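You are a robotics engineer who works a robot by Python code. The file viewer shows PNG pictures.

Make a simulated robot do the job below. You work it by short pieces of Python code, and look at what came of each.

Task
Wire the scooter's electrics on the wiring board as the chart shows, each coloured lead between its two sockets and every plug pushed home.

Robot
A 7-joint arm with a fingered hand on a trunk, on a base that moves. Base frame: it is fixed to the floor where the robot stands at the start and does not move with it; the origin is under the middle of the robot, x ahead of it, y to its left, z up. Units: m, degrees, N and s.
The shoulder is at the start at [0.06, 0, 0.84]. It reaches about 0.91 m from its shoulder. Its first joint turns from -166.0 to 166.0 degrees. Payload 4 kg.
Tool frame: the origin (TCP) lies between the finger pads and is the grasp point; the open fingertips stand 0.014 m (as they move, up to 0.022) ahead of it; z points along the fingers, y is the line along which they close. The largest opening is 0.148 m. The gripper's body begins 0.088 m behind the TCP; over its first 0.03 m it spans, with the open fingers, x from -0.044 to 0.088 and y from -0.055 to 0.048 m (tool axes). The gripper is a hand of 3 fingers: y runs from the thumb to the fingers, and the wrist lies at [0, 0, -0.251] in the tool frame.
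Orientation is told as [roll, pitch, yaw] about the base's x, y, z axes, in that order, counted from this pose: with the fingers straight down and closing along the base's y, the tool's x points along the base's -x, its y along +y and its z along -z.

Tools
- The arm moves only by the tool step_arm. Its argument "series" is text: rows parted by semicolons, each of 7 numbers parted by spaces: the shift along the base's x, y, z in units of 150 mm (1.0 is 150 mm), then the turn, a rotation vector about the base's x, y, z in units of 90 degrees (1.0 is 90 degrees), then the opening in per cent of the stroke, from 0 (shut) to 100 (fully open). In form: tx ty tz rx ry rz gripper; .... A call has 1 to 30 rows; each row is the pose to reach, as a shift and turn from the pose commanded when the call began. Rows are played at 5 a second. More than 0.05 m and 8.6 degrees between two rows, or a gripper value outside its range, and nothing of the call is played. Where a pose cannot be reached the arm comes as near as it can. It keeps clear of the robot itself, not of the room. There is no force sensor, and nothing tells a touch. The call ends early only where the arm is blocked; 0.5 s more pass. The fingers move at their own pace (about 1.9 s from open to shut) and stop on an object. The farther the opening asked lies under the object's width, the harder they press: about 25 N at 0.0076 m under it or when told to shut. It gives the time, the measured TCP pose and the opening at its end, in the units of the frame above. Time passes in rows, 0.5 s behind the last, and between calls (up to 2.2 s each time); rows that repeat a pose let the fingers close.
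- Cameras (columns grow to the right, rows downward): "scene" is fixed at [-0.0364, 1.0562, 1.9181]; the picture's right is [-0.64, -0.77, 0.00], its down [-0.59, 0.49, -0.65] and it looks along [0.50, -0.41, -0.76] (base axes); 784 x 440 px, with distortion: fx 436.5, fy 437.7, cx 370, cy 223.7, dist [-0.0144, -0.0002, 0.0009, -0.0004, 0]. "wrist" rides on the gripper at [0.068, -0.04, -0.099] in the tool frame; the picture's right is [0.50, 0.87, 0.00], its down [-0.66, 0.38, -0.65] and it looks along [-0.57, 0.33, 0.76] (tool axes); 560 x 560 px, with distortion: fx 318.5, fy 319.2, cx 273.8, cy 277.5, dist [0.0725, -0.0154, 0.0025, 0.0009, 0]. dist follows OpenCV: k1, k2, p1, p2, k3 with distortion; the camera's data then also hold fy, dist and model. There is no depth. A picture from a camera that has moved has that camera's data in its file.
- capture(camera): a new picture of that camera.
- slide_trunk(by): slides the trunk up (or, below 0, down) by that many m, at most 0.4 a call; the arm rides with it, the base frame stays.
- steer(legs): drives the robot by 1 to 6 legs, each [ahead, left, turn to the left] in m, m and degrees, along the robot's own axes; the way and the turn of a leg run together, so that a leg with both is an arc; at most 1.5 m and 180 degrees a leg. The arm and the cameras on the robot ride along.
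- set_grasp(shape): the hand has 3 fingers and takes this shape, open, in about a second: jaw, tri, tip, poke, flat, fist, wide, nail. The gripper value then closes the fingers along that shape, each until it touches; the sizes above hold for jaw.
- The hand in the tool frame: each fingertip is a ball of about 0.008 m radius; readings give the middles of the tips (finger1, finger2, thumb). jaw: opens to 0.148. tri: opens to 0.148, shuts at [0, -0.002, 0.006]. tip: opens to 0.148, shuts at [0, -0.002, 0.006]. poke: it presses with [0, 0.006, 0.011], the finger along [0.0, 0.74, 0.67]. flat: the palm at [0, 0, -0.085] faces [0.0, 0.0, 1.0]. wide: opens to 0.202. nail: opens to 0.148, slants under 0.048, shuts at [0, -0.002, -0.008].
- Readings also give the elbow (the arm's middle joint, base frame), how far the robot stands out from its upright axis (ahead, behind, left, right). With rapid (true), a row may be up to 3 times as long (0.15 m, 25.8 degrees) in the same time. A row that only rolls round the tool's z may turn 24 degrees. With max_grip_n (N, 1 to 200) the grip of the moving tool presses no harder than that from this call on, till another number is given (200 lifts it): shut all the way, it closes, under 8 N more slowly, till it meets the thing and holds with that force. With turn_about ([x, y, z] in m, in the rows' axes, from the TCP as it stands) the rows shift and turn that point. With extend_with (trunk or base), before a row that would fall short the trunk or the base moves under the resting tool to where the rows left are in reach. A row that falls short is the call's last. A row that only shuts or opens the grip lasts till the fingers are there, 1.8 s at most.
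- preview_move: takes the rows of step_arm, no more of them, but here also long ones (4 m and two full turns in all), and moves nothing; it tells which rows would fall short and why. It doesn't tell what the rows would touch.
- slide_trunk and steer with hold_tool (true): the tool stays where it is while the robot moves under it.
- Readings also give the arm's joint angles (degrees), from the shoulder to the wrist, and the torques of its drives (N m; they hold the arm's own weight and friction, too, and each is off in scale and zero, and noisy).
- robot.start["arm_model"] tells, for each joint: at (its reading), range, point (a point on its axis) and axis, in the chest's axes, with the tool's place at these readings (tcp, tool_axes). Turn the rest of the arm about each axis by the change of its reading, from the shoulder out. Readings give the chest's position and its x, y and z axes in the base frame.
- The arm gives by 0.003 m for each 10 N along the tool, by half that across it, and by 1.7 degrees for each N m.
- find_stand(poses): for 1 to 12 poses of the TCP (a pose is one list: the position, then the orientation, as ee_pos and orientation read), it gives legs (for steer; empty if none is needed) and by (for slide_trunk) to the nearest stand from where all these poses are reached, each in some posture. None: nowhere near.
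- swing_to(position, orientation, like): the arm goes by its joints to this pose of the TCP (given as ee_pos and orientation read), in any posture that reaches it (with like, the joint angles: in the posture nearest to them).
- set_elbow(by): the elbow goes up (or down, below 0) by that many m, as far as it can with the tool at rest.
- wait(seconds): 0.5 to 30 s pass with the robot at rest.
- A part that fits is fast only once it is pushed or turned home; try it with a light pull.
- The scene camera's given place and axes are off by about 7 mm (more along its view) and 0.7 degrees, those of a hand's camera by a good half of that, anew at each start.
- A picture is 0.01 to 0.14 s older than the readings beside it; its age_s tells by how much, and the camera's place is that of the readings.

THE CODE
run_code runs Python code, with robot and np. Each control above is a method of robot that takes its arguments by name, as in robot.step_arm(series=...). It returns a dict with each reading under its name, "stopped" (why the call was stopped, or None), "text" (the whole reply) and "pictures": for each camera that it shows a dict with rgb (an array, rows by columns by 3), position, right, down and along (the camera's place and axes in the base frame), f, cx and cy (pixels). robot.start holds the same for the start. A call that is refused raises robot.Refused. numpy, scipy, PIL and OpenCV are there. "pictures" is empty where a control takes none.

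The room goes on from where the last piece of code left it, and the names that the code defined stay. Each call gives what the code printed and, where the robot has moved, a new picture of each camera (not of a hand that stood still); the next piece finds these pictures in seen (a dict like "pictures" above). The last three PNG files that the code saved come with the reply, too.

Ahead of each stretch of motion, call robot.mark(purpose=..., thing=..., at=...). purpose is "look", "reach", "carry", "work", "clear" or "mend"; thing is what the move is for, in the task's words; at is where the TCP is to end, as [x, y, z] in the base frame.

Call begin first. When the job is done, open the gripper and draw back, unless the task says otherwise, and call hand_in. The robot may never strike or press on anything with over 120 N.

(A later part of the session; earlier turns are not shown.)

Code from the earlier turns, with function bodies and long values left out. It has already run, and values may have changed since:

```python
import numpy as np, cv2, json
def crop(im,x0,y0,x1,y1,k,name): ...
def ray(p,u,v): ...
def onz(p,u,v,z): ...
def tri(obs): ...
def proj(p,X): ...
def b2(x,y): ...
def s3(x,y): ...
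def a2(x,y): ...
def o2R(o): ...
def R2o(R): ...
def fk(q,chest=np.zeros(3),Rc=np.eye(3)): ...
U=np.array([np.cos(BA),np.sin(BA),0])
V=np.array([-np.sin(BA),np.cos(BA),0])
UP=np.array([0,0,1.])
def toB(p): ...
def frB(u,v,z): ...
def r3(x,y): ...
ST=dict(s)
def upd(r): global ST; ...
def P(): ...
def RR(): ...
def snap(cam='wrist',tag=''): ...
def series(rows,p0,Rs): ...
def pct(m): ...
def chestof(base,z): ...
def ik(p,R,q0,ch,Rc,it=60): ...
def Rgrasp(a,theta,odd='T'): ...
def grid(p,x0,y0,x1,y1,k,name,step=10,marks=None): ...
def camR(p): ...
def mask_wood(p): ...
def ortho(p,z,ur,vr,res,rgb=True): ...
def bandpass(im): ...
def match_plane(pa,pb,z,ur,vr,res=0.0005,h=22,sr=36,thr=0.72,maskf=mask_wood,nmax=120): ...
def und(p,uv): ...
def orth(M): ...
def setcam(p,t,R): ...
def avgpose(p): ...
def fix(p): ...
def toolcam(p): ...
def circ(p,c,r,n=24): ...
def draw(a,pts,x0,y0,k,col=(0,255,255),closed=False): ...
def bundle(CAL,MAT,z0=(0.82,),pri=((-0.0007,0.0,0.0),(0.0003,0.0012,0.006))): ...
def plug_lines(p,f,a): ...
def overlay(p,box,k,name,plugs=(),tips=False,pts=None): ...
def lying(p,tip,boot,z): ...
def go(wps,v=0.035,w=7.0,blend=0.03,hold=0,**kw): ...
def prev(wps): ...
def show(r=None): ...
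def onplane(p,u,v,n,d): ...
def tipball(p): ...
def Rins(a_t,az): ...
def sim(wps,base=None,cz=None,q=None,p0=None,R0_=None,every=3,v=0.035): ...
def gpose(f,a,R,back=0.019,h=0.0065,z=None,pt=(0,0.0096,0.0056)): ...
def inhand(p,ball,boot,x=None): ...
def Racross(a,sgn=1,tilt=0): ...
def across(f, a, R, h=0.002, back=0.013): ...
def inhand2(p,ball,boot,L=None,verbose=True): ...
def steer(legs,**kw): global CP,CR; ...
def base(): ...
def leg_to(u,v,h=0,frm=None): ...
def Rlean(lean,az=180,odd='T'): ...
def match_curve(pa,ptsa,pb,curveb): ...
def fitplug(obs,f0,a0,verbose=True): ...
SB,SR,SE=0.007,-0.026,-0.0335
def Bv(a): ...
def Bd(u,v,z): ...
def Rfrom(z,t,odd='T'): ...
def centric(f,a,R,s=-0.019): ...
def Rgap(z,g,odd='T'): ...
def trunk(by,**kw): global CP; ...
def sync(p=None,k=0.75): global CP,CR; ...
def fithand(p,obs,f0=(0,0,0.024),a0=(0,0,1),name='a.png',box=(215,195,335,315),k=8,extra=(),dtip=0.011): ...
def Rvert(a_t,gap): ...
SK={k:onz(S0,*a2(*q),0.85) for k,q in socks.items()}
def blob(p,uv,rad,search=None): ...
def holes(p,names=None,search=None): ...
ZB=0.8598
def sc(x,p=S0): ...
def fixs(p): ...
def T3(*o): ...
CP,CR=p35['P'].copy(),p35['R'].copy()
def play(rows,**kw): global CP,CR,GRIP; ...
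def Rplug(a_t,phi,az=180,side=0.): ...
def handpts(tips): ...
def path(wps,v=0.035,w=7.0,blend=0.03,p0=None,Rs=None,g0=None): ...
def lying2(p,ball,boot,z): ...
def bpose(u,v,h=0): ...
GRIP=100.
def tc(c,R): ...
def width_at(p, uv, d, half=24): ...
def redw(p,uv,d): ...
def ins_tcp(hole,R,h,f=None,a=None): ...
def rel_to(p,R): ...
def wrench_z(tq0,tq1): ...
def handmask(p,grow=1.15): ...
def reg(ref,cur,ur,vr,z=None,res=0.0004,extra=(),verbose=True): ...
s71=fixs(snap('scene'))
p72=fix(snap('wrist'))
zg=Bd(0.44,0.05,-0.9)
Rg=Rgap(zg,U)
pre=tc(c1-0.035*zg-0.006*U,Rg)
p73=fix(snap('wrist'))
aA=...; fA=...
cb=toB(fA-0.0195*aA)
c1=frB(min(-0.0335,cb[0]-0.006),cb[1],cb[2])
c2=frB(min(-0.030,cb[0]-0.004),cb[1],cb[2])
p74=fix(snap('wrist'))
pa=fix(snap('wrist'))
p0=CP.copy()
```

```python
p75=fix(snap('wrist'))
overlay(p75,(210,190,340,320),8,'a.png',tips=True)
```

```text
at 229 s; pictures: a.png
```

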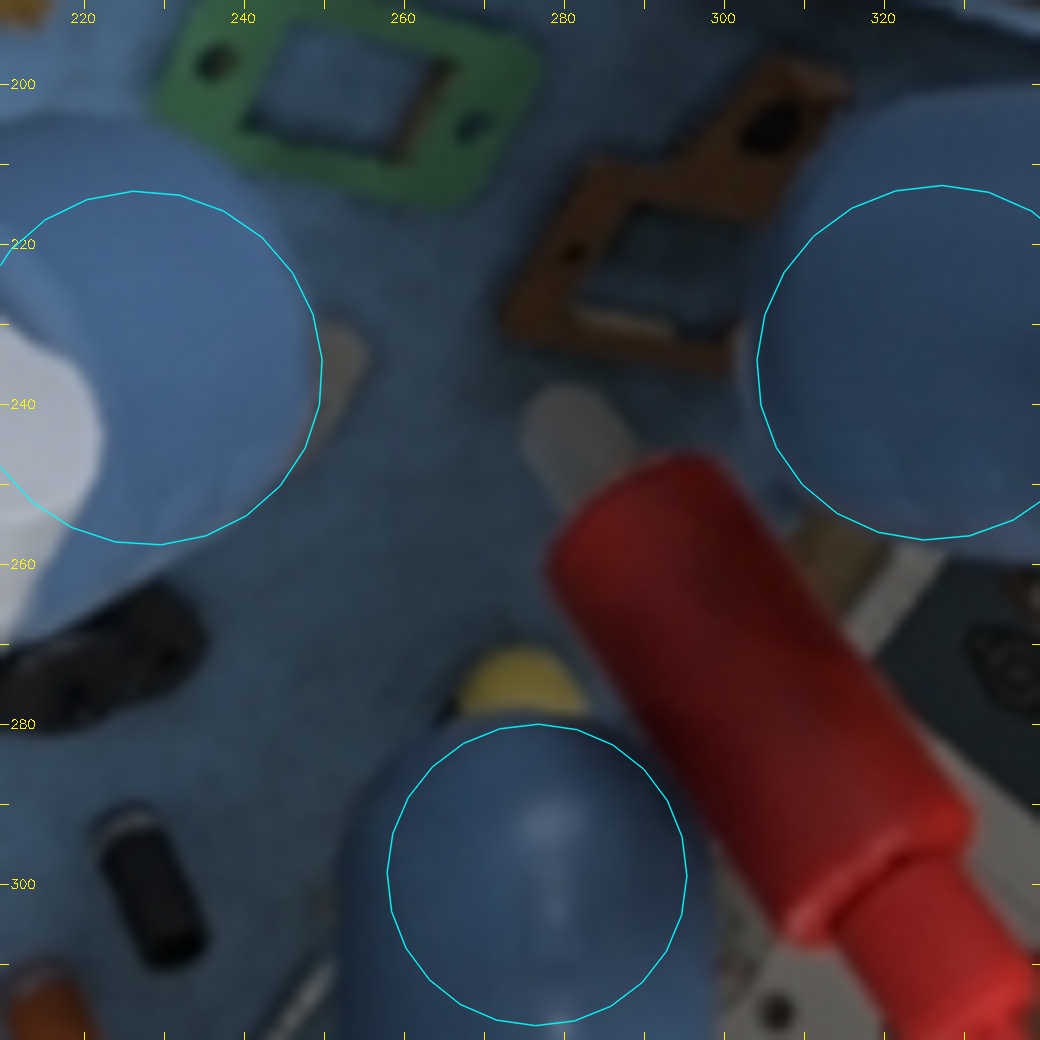

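```python
w_,m_=redw(p75,(303,276),np.array([30.,42]));print(w_,m_)
fA,aA=fitplug([(p75,SB,280.5,244,0.7),(p75,0.,288.7,255,1),(p75,SR,319,298,1),(p75,SE,329.5,315.5,1.5),(p75,'w',-0.013,w_,0.4),(p75,'l',m_[0],m_[1],0.3)],fA,aA)
print(toB(fA),Bv(aA),'grasp pt',toB(fA-0.019*aA),'boot',toB(fA+SE*aA))
overlay(p75,(250,220,370,350),8,'a.png',plugs=[(fA,aA)],tips=True)
print([toB(p75['P']+p75['R']@t).round(4) for t in p75['tips']])
```

```text
28.0 [303.2034 275.8547]
res [ 0.4 -0.  -0.5 -0.4  0.3  1.   0.  -1.3  0.1  0.2] sd mm [1.2 0.7 1. ] deg [2.2 0.8]
[-0.029   1.2997  0.7628] [-0.0959  0.0315 -0.9949] grasp pt [-0.0272  1.2991  0.7817] boot [-0.0258  1.2986  0.7962]
[array([-0.0364,  1.3234,  0.7797]), array([-0.0367,  1.2874,  0.7786]), array([-0.0642,  1.3061,  0.7652])]
at 229 s; pictures: a.png
```

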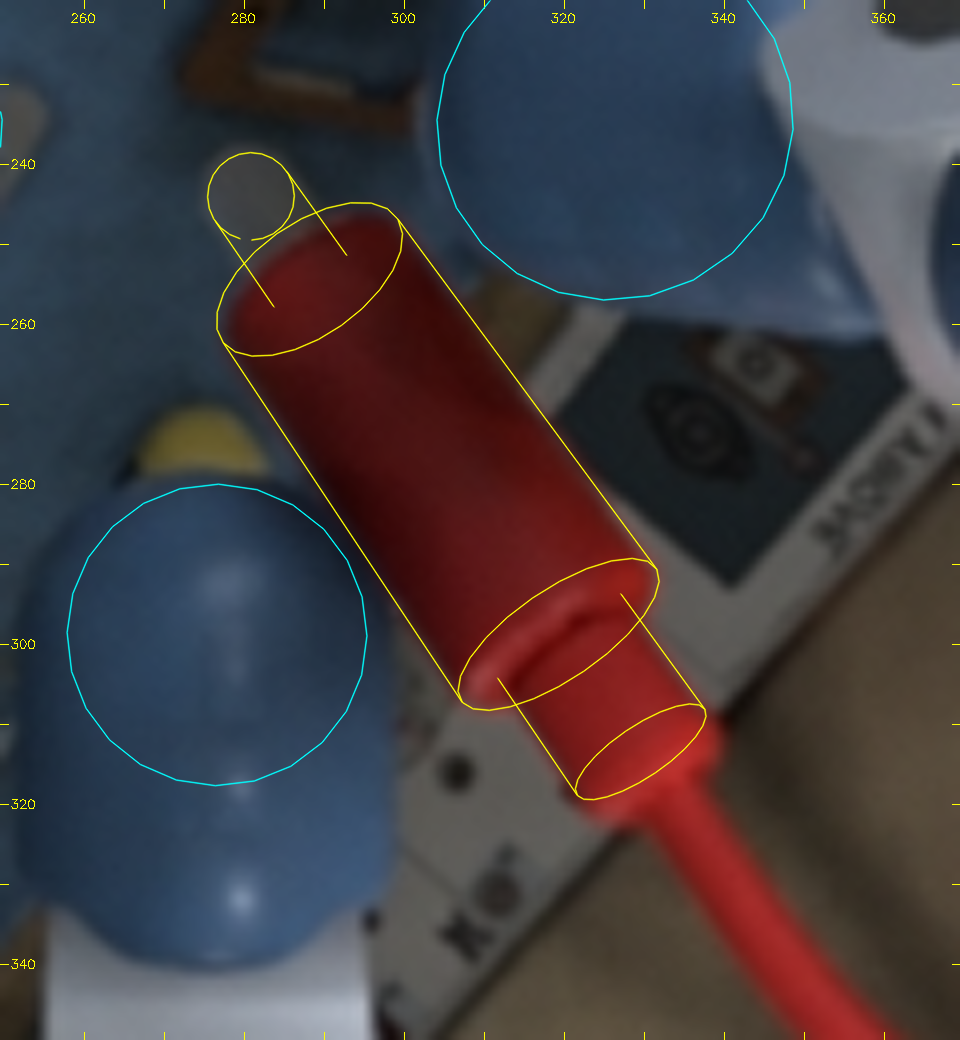

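```python
cb=toB(fA-0.018*aA);sync(p75)
c0=frB(-0.044,cb[1],cb[2]-0.002);c1=frB(-0.0315,cb[1],cb[2]);c2=frB(-0.029,cb[1],cb[2])
play([(tc(c0,Rg),Rg,GRIP),(tc((c0+c1)/2,Rg),Rg,pct(0.0215)),(tc(c1,Rg),Rg,pct(0.0215)),(tc(c1,Rg),Rg,pct(0.0215))]);show()
p76=fix(snap('wrist'))
overlay(p76,(210,190,340,320),8,'a.png',plugs=[(fA,aA)],tips=True)
print([toB(p76['P']+p76['R']@t).round(4) for t in p76['tips']],cb)
```

```text
t 230.7 stopped None B [-0.0349  1.2997  0.7859] ori [26.0, 3.4, -83.9] open 0.0207 meas-cmd mm [-0.9  0.8 -0.2] [ 0.2  0.  -0.3]
  q [-21.3, 32.1, -12.8, 142.0, -12.5, -20.1, 26.0] tq [0.32, -8.15, -1.14, -2.19, 0.12, -0.69, -0.03] chest z 1.0607
  tips [[15.7, 9.4, 5.8], [-15.6, 9.2, 6.3], [0.4, -18.7, 5.7]]
[array([-0.0236,  1.3158,  0.786 ]), array([-0.0237,  1.2846,  0.7837]), array([-0.049 ,  1.3013,  0.7729])] [-0.0273  1.2991  0.7807]
at 231 s; pictures: scene, wrist, a.png
```

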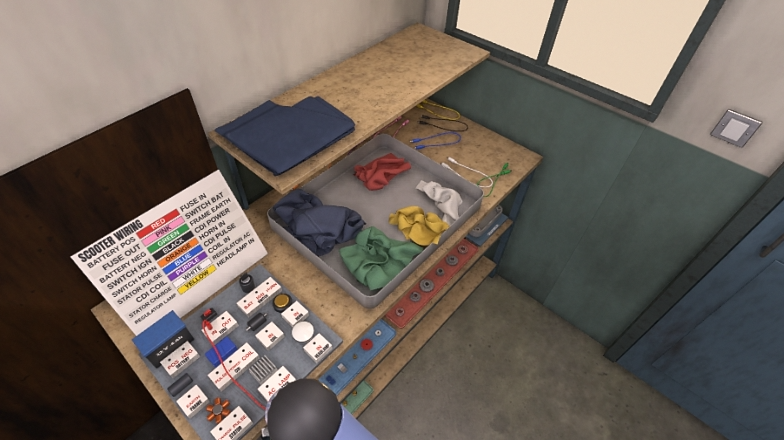

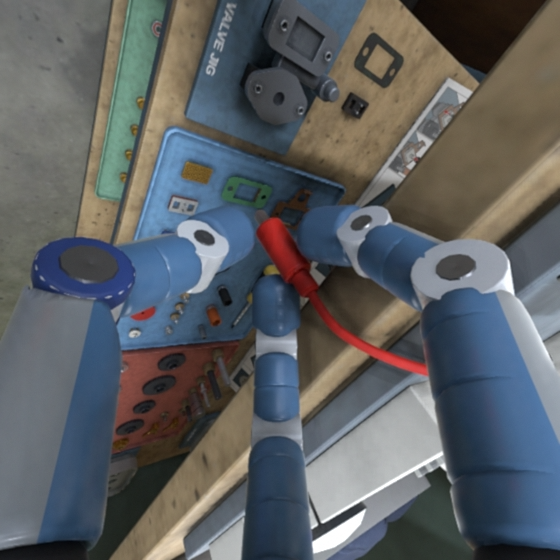

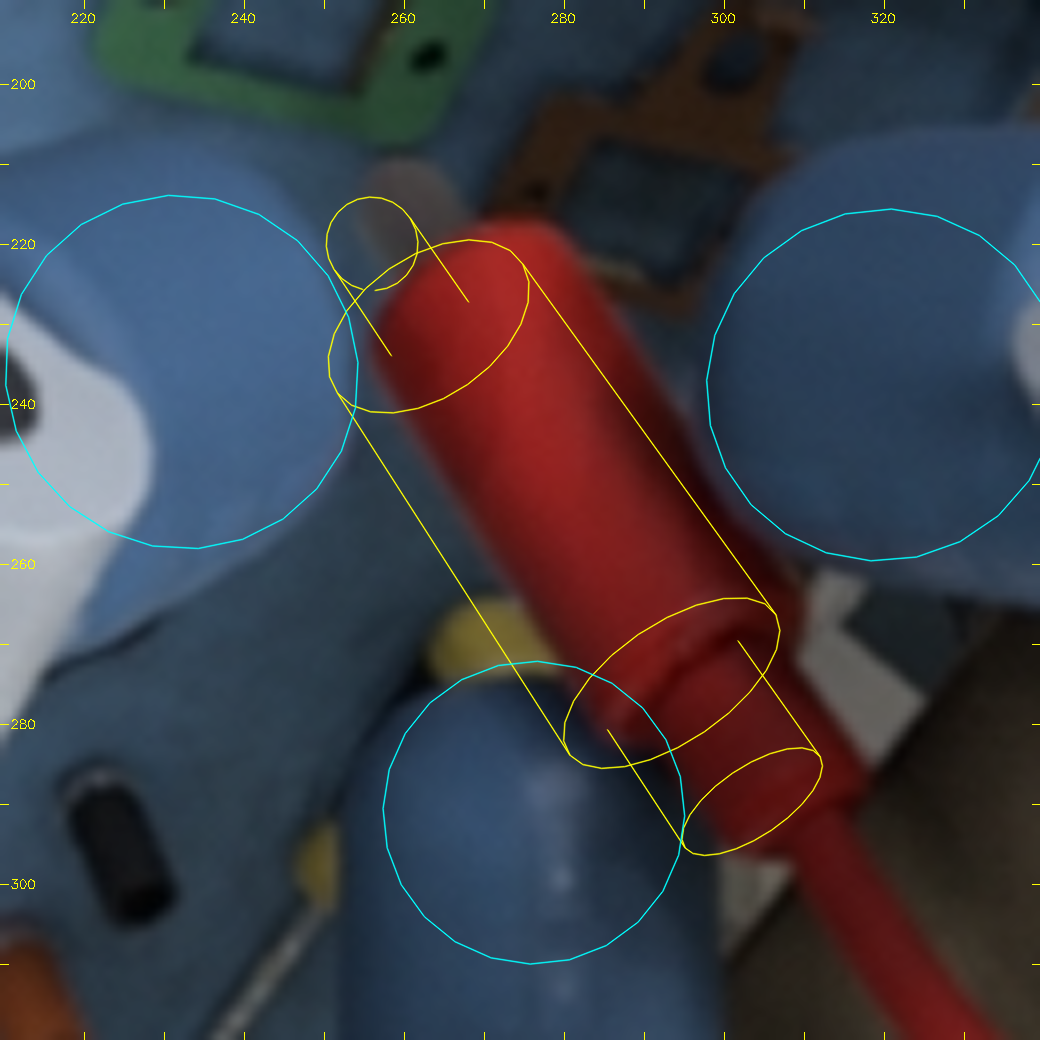

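```python
p0=CP+0.003*U+0.001*V-0.001*UP
play([(p0,Rg,GRIP),(p0+0.0008*U,Rg,pct(0.009)),(p0+0.0008*U,Rg,pct(0.009))],max_grip_n=6);show()
p77=fix(snap('wrist'))
overlay(p77,(210,190,340,320),8,'a.png',tips=True)
print([toB(p77['P']+p77['R']@t).round(4) for t in p77['tips']],cb)
```

```text
t 232.0 stopped None B [-0.0302  1.3009  0.7864] ori [25.9, 3.3, -83.9] open 0.0141 meas-cmd mm [0.  1.1 1.3] [ 0.1  0.1 -0.3]
  q [-20.9, 32.3, -12.5, 141.1, -12.7, -19.4, 26.2] tq [0.64, -9.37, -0.63, -3.96, 0.03, -1.55, 0.02] chest z 1.0606
  tips [[11.7, 3.9, 4.8], [-12.1, 4.2, 4.3], [0.2, -12.5, 3.8]]
[array([-0.0246,  1.3127,  0.7843]), array([-0.0246,  1.2889,  0.7835]), array([-0.0398,  1.3017,  0.7774])] [-0.0273  1.2991  0.7807]
at 232 s; pictures: scene, wrist, a.png
```

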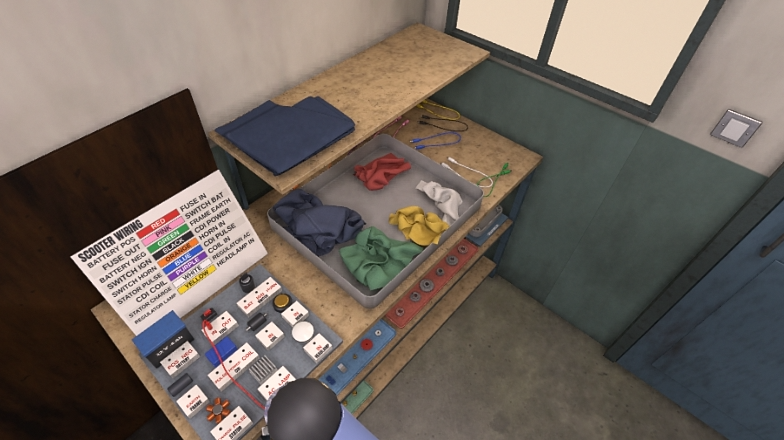

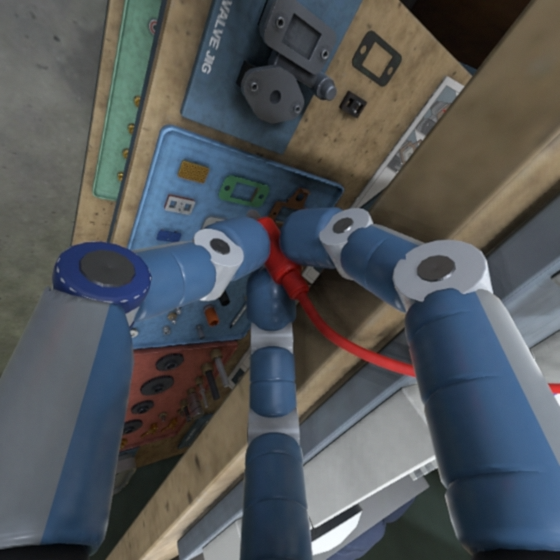

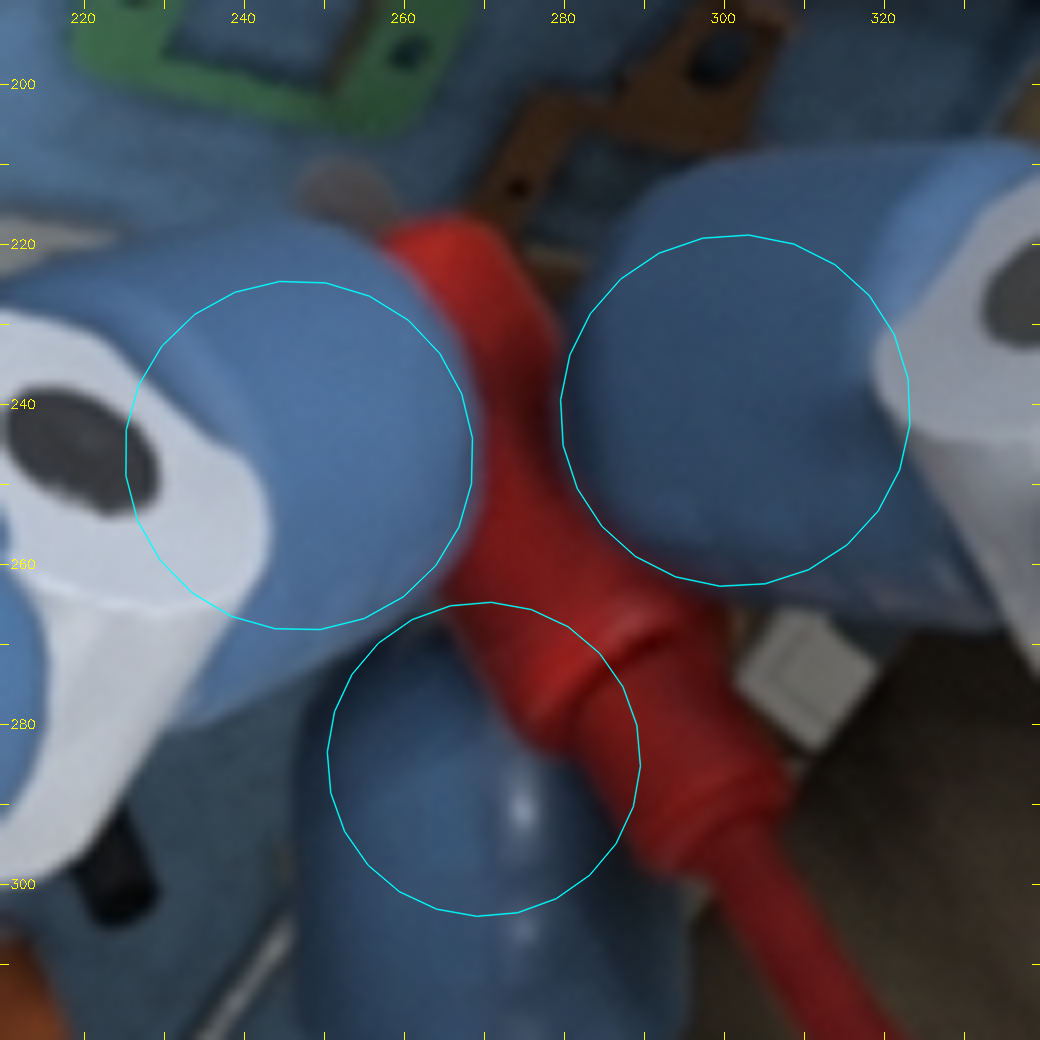

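```python
robot.mark(purpose='carry',thing='second red plug to BATTERY POS',at=list(map(float,SK['BAT_POS']+0.025*UP)))
go([(CP-0.012*U+0.003*UP,None,None),(CP-0.012*U+0.06*UP,None,None),(frB(-0.02,1.31,0.90),None,None)],v=0.03,blend=0.01);show()
p78=fix(snap('wrist'))
overlay(toolcam(p78),(210,190,340,320),8,'a.png',tips=True)
```

```text
t 233.8 stopped None B [-0.0224  1.3122  0.8997] ori [26.0, 3.3, -83.9] open 0.0134 meas-cmd mm [-2.6  1.9 -0.3] [ 0.1  0.  -0.3]
  q [-15.1, 10.8, -4.4, 138.3, -14.1, 5.0, 26.1] tq [0.36, -6.34, -0.13, -4.64, 0.06, -0.73, -0.02] chest z 1.0607
  tips [[11.8, 4.8, 5.1], [-12.1, 4.2, 4.3], [0.0, -10.5, 3.8]]
at 234 s; pictures: scene, wrist, a.png
```

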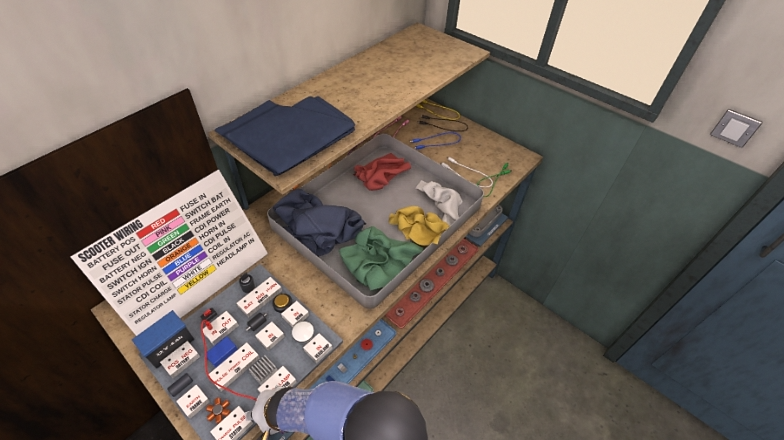

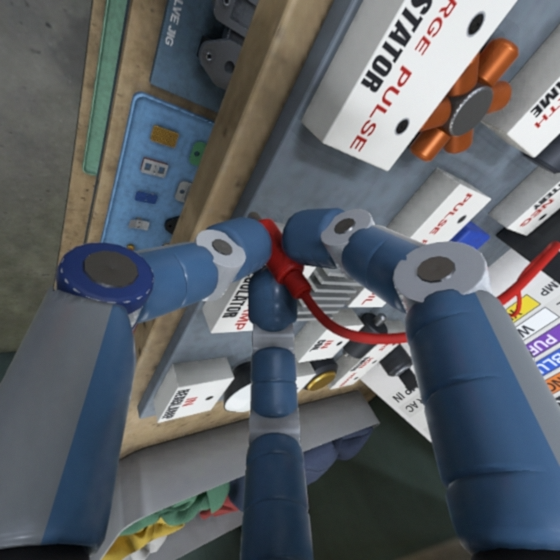

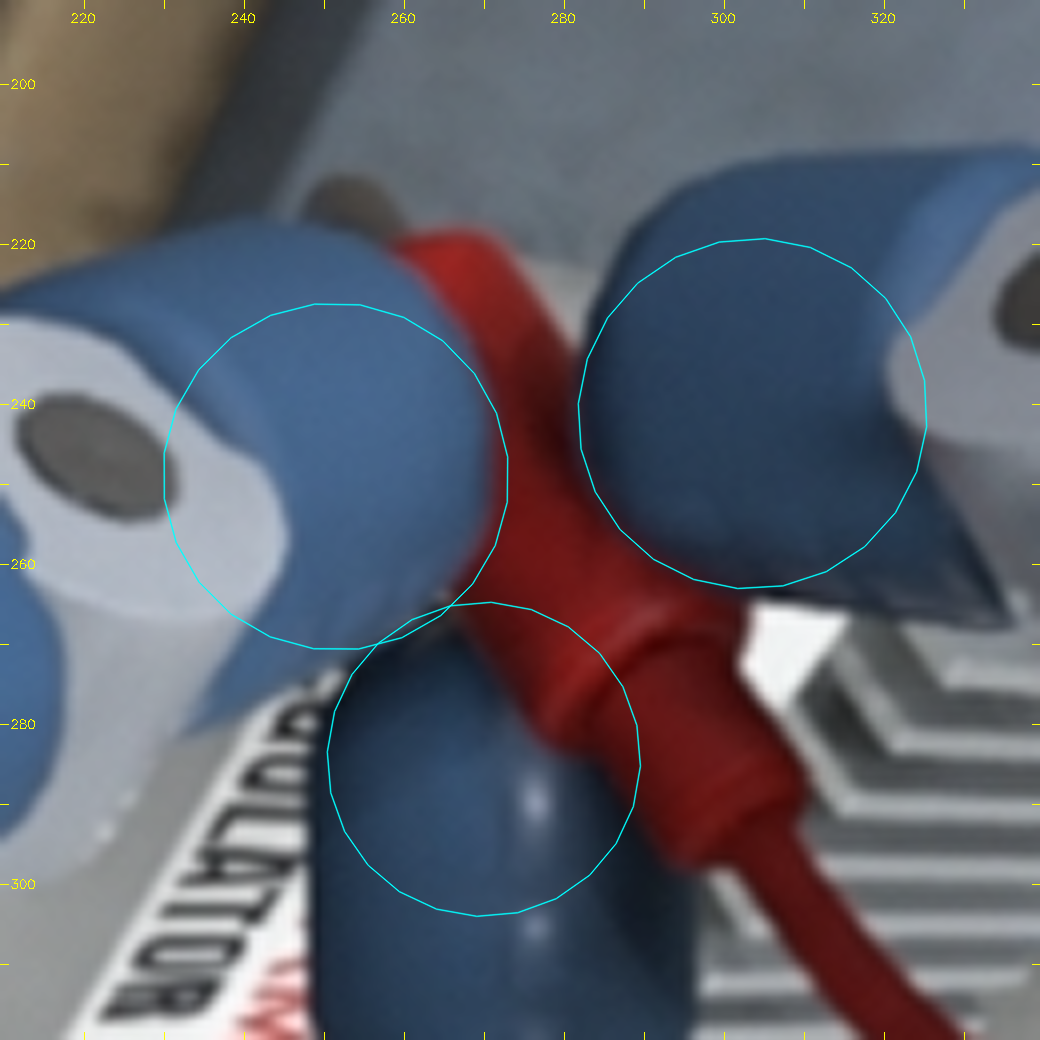

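```python
fh,ah=fithand(p78,[(SB,253.5,217.5,0.7),(0.,262,229,2),(SR,289.5,273.5,1),(SE,300,290.5,1),('w',SR,32.5,1)],f0=(0,-0.006,0.022),a0=(0,-.45,.9),box=(225,195,325,315),dtip=0.012,name='b.png')
Ri=Rvert(ah,0)
H=frB(0.2743,1.4033,ZB)
hov=ins_tcp(H,Ri,0.016)-0.004*U
w=[(frB(0.08,1.36,1.04),Ri,None),(frB(0.24,1.41,1.07),Ri,None),(frB(0.275,1.405,0.99),Ri,None),(hov+0.035*UP-0.004*U,Ri,None),(hov,Ri,None)]
sim(w,every=3,v=0.035)
```

```text
res [ 0.2 -0.  -0.7 -0.3  0.5  1.  -0.3 -0.8 -0.6  0.1  0.1 -0.2 -0. ] sd mm [0.4 0.3 0.6] deg [1.1 0.6]
f [-0.3 -7.1 21.5] a [-0.013 -0.507  0.862] theta 30.5 tips along [-20.3 -20.4 -13.5] dist [12.  12.1 11.9]
0 [-0.014  1.313  0.908] [-15.  10.  -4. 137. -14.   6.  26.] e 0.0 elb [-0.33  1.26  1.39] wr [-0.125  1.301  1.133]
3 [0.038 1.339 0.982] [-18.   8.  -3. 123. -14.  21.  27.] e 0.0 elb [-0.34  1.27  1.39] wr [-0.082  1.332  1.201]
6 [0.108 1.369 1.045] [-19.  14.  -2. 104. -13.  34.  26.] e 0.0 elb [-0.31  1.28  1.38] wr [-0.019  1.365  1.261]
9 [0.206 1.399 1.064] [-17.  30.  -0.  75. -11.  45.  22.] e 0.0 elb [-0.23  1.3   1.33] wr [0.079 1.396 1.28 ]
12 [0.266 1.406 1.008] [-16.  44.  -0.  61. -10.  45.  21.] e 0.0 elb [-0.17  1.31  1.28] wr [0.139 1.403 1.224]
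15 [0.264 1.403 0.918] [-17.  49.  -2.  69. -11.  33.  24.] e 0.0 elb [-0.15  1.32  1.25] wr [0.137 1.4   1.134]
16 [0.266 1.403 0.907] [-17.  50.  -2.  69. -11.  32.  24.] e 0.0 elb [-0.15  1.32  1.25] wr [0.138 1.4   1.124]
at 234 s; pictures: b.png
```

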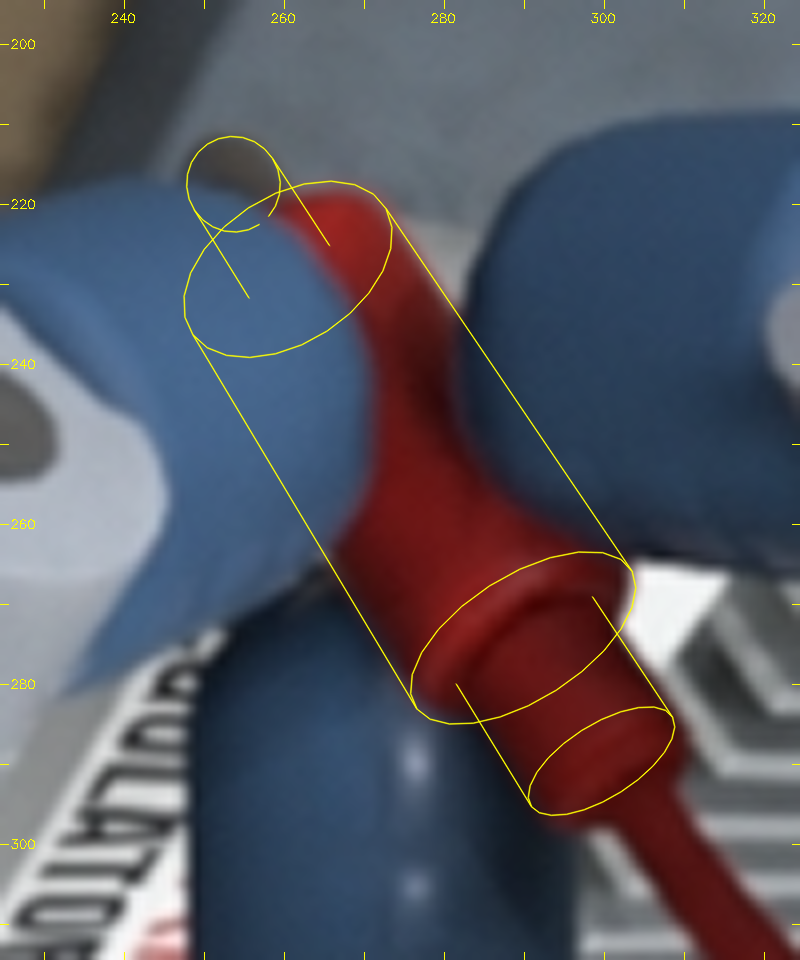

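```python
sync(p78)
go(w[:3]+[(hov+0.018*UP-0.003*U,Ri,None)],v=0.035,hold=1);show()
p79=fix(snap('wrist'));s79=snap('scene')
overlay(p79,(210,150,340,320),6,'a.png',plugs=[(p79['P']+p79['R']@fh,p79['R']@ah)],pts=[H])
grid(s79,120,280,260,400,7,'b.png')
```

```text
t 237.5 stopped None B [0.2639 1.4048 0.9264] ori [30.7, 0.8, -82.8] open 0.0125 meas-cmd mm [1.2 1.7 1. ] [ 0.1 -0.2  0.4]
  q [-16.7, 48.2, -1.6, 68.8, -11.0, 33.6, 23.2] tq [0.53, -14.02, -0.05, -7.7, -0.04, -0.6, -0.04] chest z 1.0607
  tips [[11.8, 4.8, 5.1], [-11.4, 5.8, 4.5], [0.0, -10.5, 3.8]]
at 238 s; pictures: scene, wrist, a.png, b.png
```

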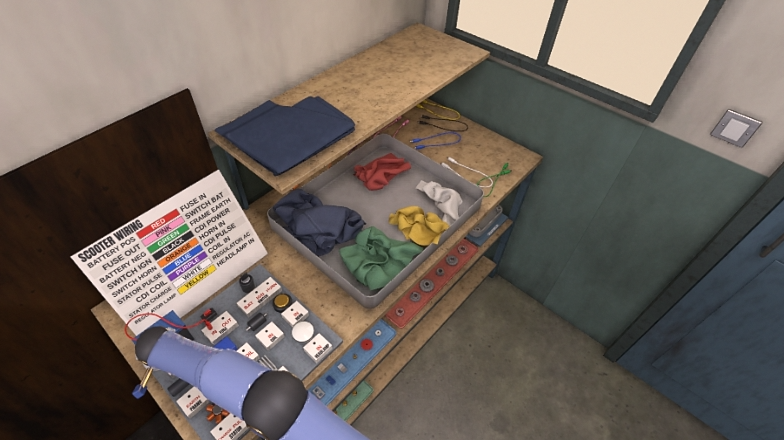

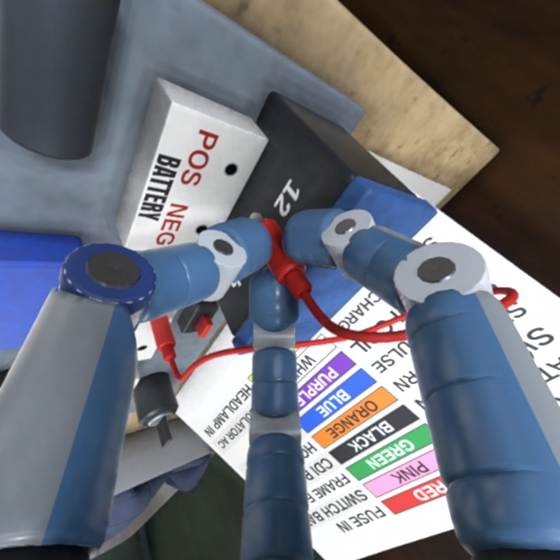

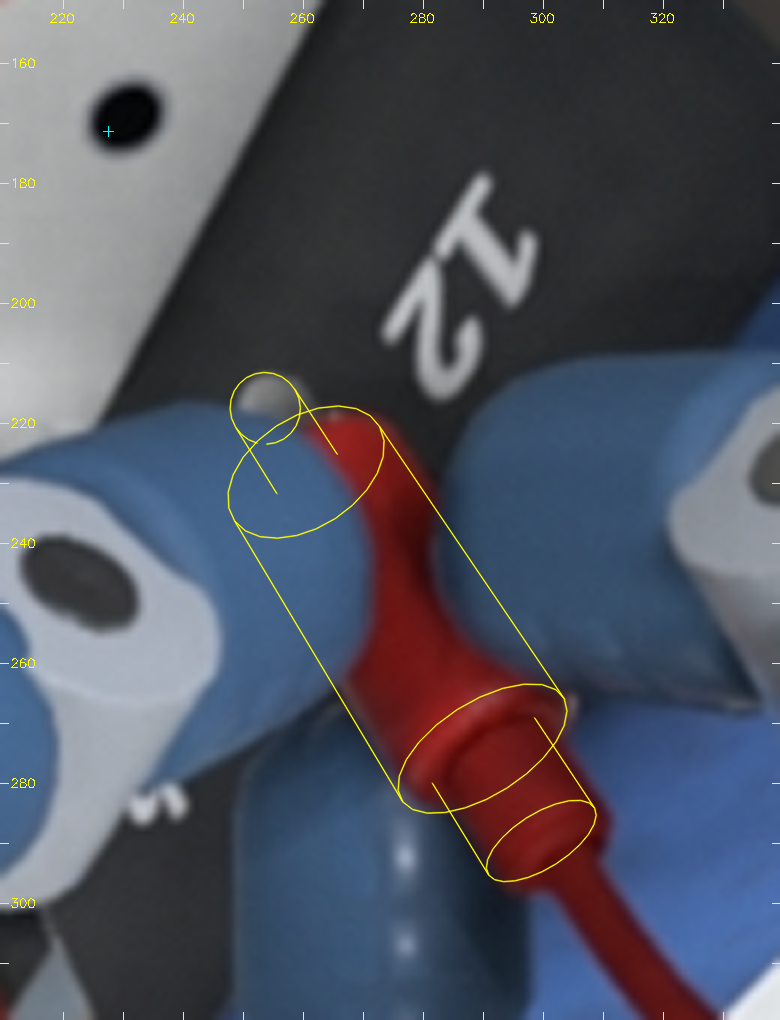

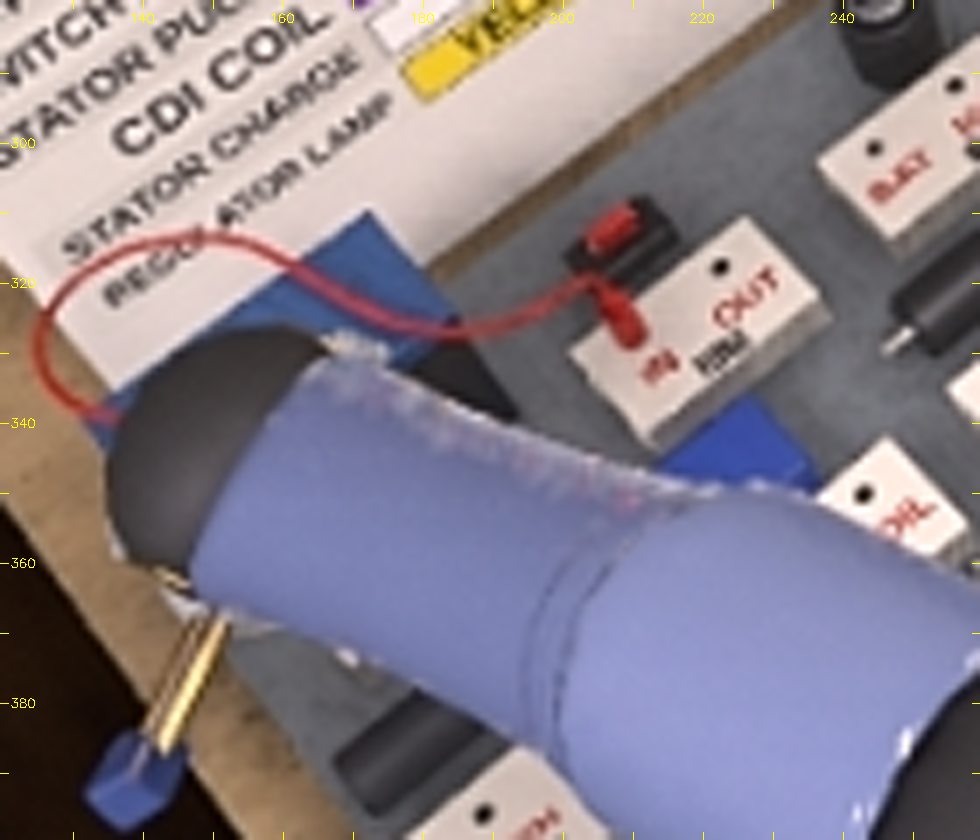

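```python
fh,ah=fithand(p79,[(SB,255,218,0.7),(0.,263.3,229.5,2),(SR,291,273,1),(SE,301.5,290.5,1),('w',SR,32.5,1)],f0=fh,a0=ah,box=(225,195,325,315),dtip=0.012,name='b.png')
hb=holes(p79,['BAT_POS']);print(hb)
H=onz(p79,*hb['BAT_POS'][:2],ZB);print(toB(H))
Ri=Rvert(ah,0)
def cmd_for(pic,p,R):
    return CP+(p-pic['P']), R@pic['R'].T@CR
pc,Rc=cmd_for(p79,ins_tcp(H,Ri,0.003),Ri)
robot.mark(purpose='work',thing='second red plug into BATTERY POS',at=list(map(float,ins_tcp(H,Ri,-0.0095))))
go([(pc+0.008*UP,Rc,None),(pc,Rc,None)],v=0.010,w=3,blend=0.003,hold=1);show()
ur=(0.232,0.287);vr=(1.338,1.428)
p80=reg(p79,fix(snap('wrist')),ur,vr,extra=[(260,222,18)])
tip=p80['P']+p80['R']@(fh+0.0095*ah);print('tip-hole mm',Bv(tip-H)*1e3,'axis',Bv(p80['R']@ah))
overlay(p80,(225,185,325,315),8,'a.png',plugs=[(p80['P']+p80['R']@fh,p80['R']@ah)],pts=[H])
```

```text
res [ 0.1 -0.  -0.7 -0.4  0.3  1.4 -0.4 -1.  -0.4 -0.5  0.2  0.3 -0.1] sd mm [0.4 0.3 0.6] deg [1.1 0.6]
f [-0.1 -6.6 21.3] a [-0.023 -0.496  0.868] theta 29.8 tips along [-20.  -20.5 -13.3] dist [11.6 12.  12.1]
{'BAT_POS': array([230.66  , 169.1026,   5.5801])}
[0.2753 1.405  0.8598]
t 239.1 stopped None B [0.2685 1.4017 0.892 ] ori [29.5, 1.3, -83.0] open 0.0126 meas-cmd mm [ 0.4 -1.2 -0.8] [-0.  -0.   0.2]
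  q [-15.5, 52.0, -0.8, 67.6, -10.3, 32.0, 22.4] tq [0.42, -14.57, -0.23, -7.01, -0.02, -0.68, -0.02] chest z 1.0607
  tips [[10.9, 5.1, 5.2], [-11.4, 5.8, 4.5], [0.0, -10.5, 3.8]]
reg shift mm [ 0.26 -0.78 -0.27] ncc 0.981 TCP [0.2687 1.4012 0.8927]
tip-hole mm [-1.9269 -3.2965  1.6194] axis [-0.0038 -0.0008 -1.    ]
at 239 s; pictures: scene, wrist, b.png, a.png
```

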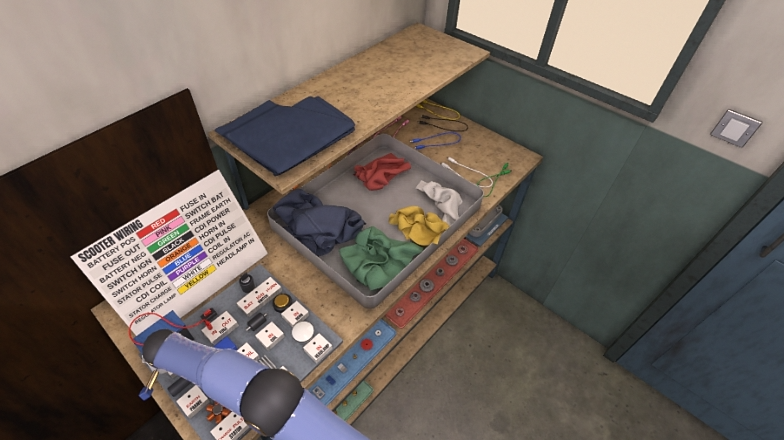

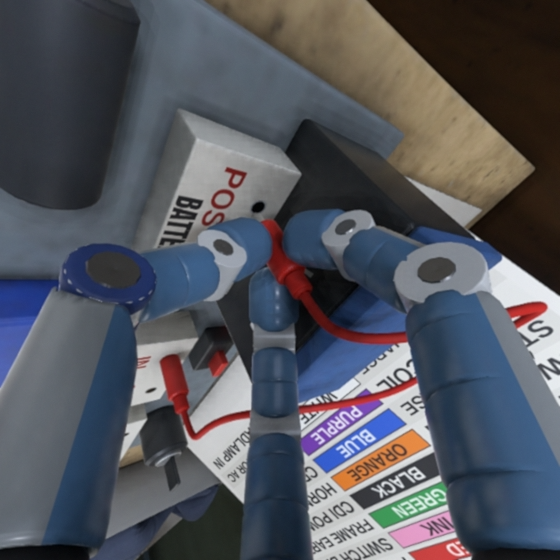

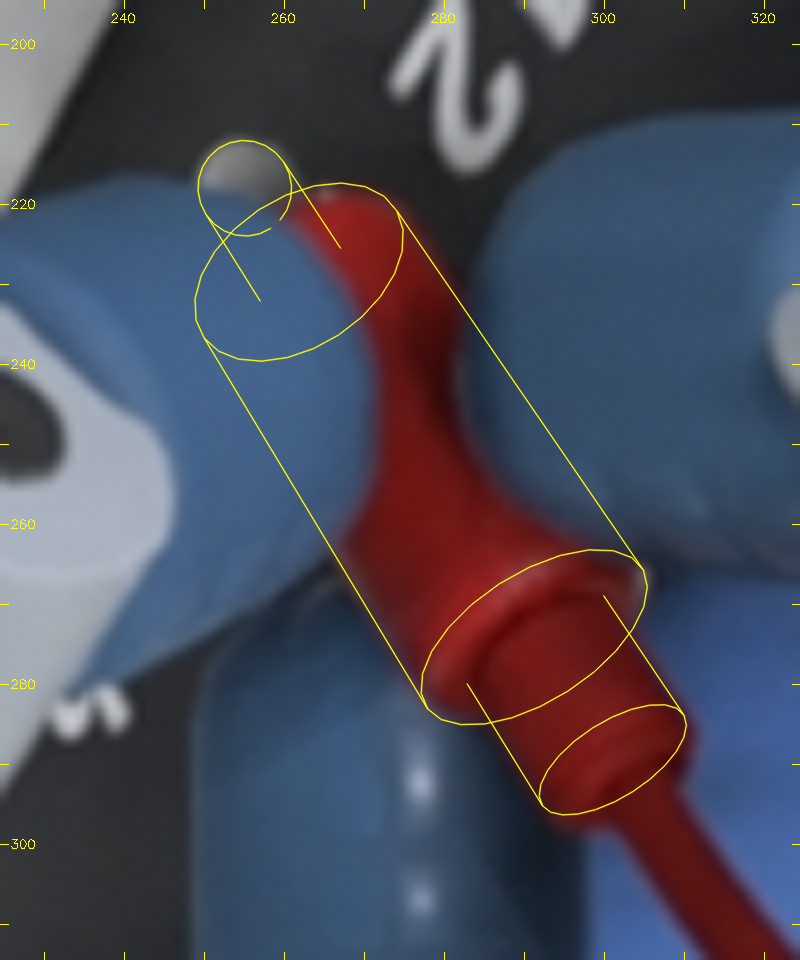

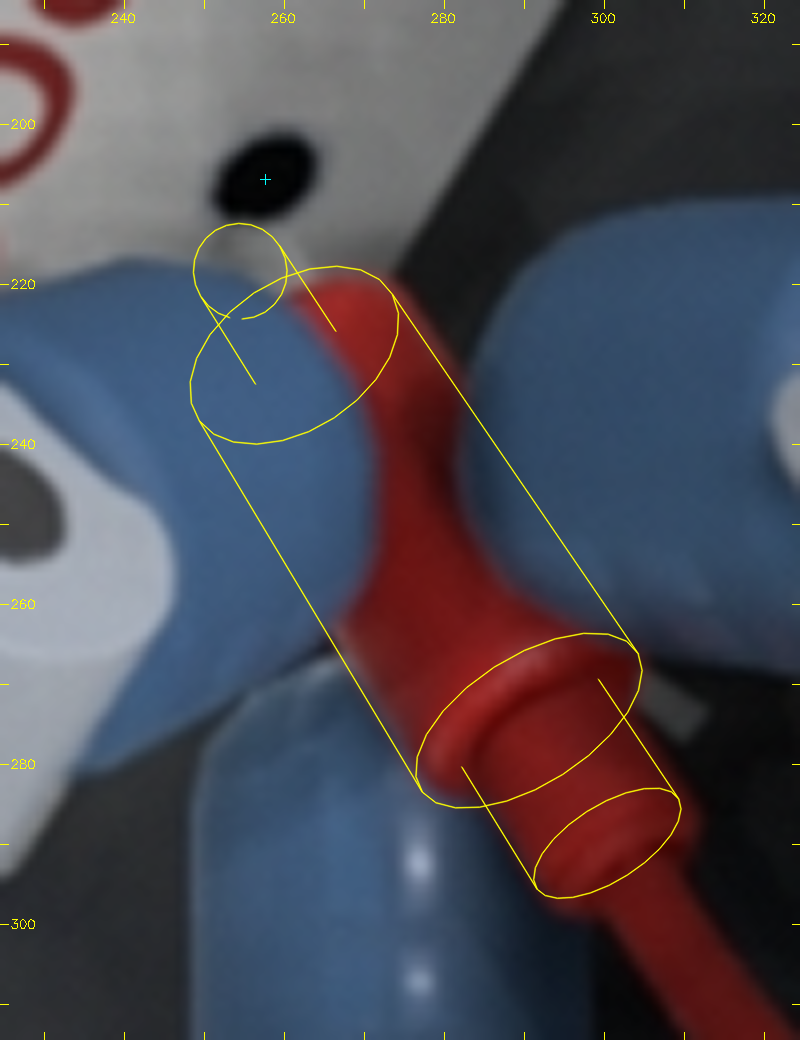

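```python
e=tip-H+0.0004*U
p0=CP-np.r_[e[:2],0]+0.001*UP
play([(p0,CR,GRIP),(p0,CR,GRIP)]);show()
p81=reg(p79,fix(snap('wrist')),ur,vr,extra=[(260,222,18)])
tip=p81['P']+p81['R']@(fh+0.0095*ah);print('tip-hole mm',Bv(tip-H)*1e3,'axis',Bv(p81['R']@ah))
overlay(p81,(225,185,325,315),8,'a.png',plugs=[(p81['P']+p81['R']@fh,p81['R']@ah)],pts=[H])
```

```text
t 239.6 stopped None B [0.2695 1.4046 0.8937] ori [29.5, 1.3, -83.0] open 0.0126 meas-cmd mm [-0.2 -1.6 -0.1] [-0.  -0.   0.2]
  q [-15.7, 52.4, -0.9, 66.6, -10.3, 32.5, 22.6] tq [0.15, -14.15, -0.57, -7.04, -0.05, -0.83, 0.04] chest z 1.0607
  tips [[10.9, 5.1, 5.2], [-11.4, 5.8, 4.5], [-0.3, -10.8, 5.1]]
reg shift mm [ 1.11 -0.14 -0.05] ncc 0.983 TCP [0.2704 1.4042 0.8935]
tip-hole mm [-0.188  -0.3506  2.3906] axis [-0.0042 -0.0018 -1.    ]
at 240 s; pictures: scene, wrist, a.png
```

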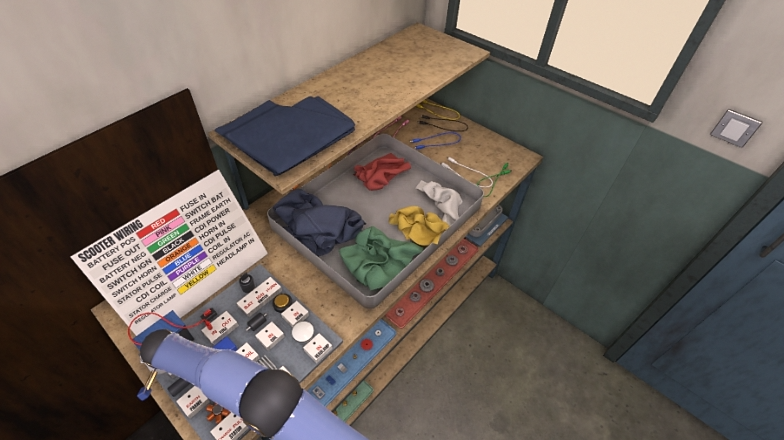

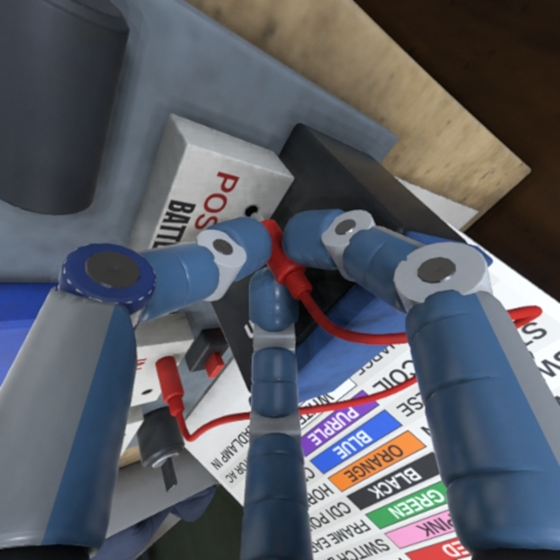

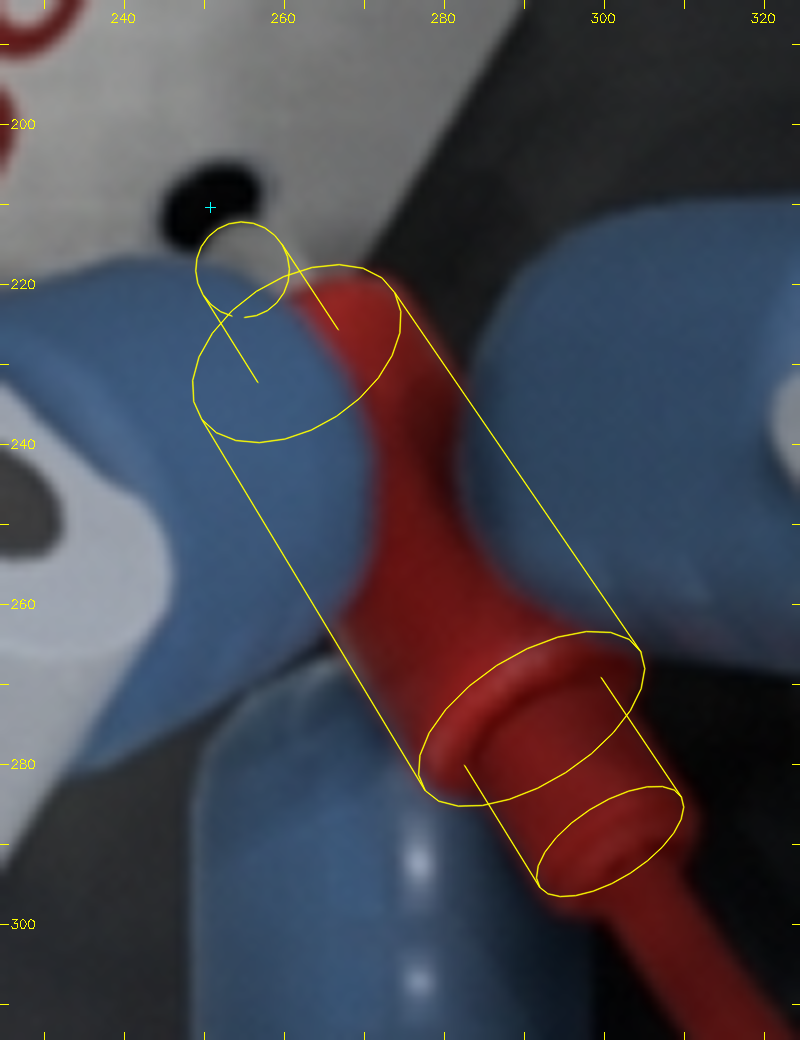

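```python
tq0=list(ST['joint torques']);p0=CP.copy()
play([(p0-UP*d,CR,GRIP) for d in (0.002,0.0045,0.007)])
print('F',wrench_z(tq0,ST['joint torques']));pa=reg(p79,fix(snap('wrist')),ur,vr,extra=[(260,222,18)])
overlay(pa,(225,185,325,315),8,'b.png',plugs=[(pa['P']+pa['R']@fh,pa['R']@ah)],pts=[H])
play([(p0-UP*0.007,CR,0.)]+[(p0-UP*d-U*x,CR,0.) for d,x in ((0.010,0.0003),(0.013,0.0006),(0.016,0.001),(0.0185,0.0013),(0.0205,0.0015))],max_grip_n=15);show()
print('F',wrench_z(tq0,ST['joint torques']))
p82=reg(p79,fix(snap('wrist')),ur,vr,extra=[(260,222,18)])
overlay(p82,(225,185,325,315),8,'a.png',plugs=[(H,-UP)],pts=[H])
```

```text
F [2.6 0.5 0.7]
reg shift mm [ 0.19 -0.68  0.13] ncc 0.965 TCP [0.2702 1.4037 0.8878]
t 242.1 stopped None B [0.2674 1.4051 0.8784] ori [29.9, 1.4, -82.8] open 0.0125 meas-cmd mm [-0.8 -1.2  5.1] [ 0.1 -0.4  0.4]
  q [-16.1, 53.3, -1.4, 67.8, -10.5, 30.0, 23.2] tq [0.6, -9.03, -0.26, -2.01, 0.11, 1.59, 0.02] chest z 1.0607
  tips [[11.1, 4.8, 5.4], [-11.2, 4.9, 4.3], [-0.2, -6.9, 2.6]]
F [7.9 2.2 5.1]
reg shift mm [ 1.42 -0.19  0.77] ncc 0.931 TCP [0.2695 1.4048 0.8788]
at 242 s; pictures: scene, wrist, b.png, a.png
```

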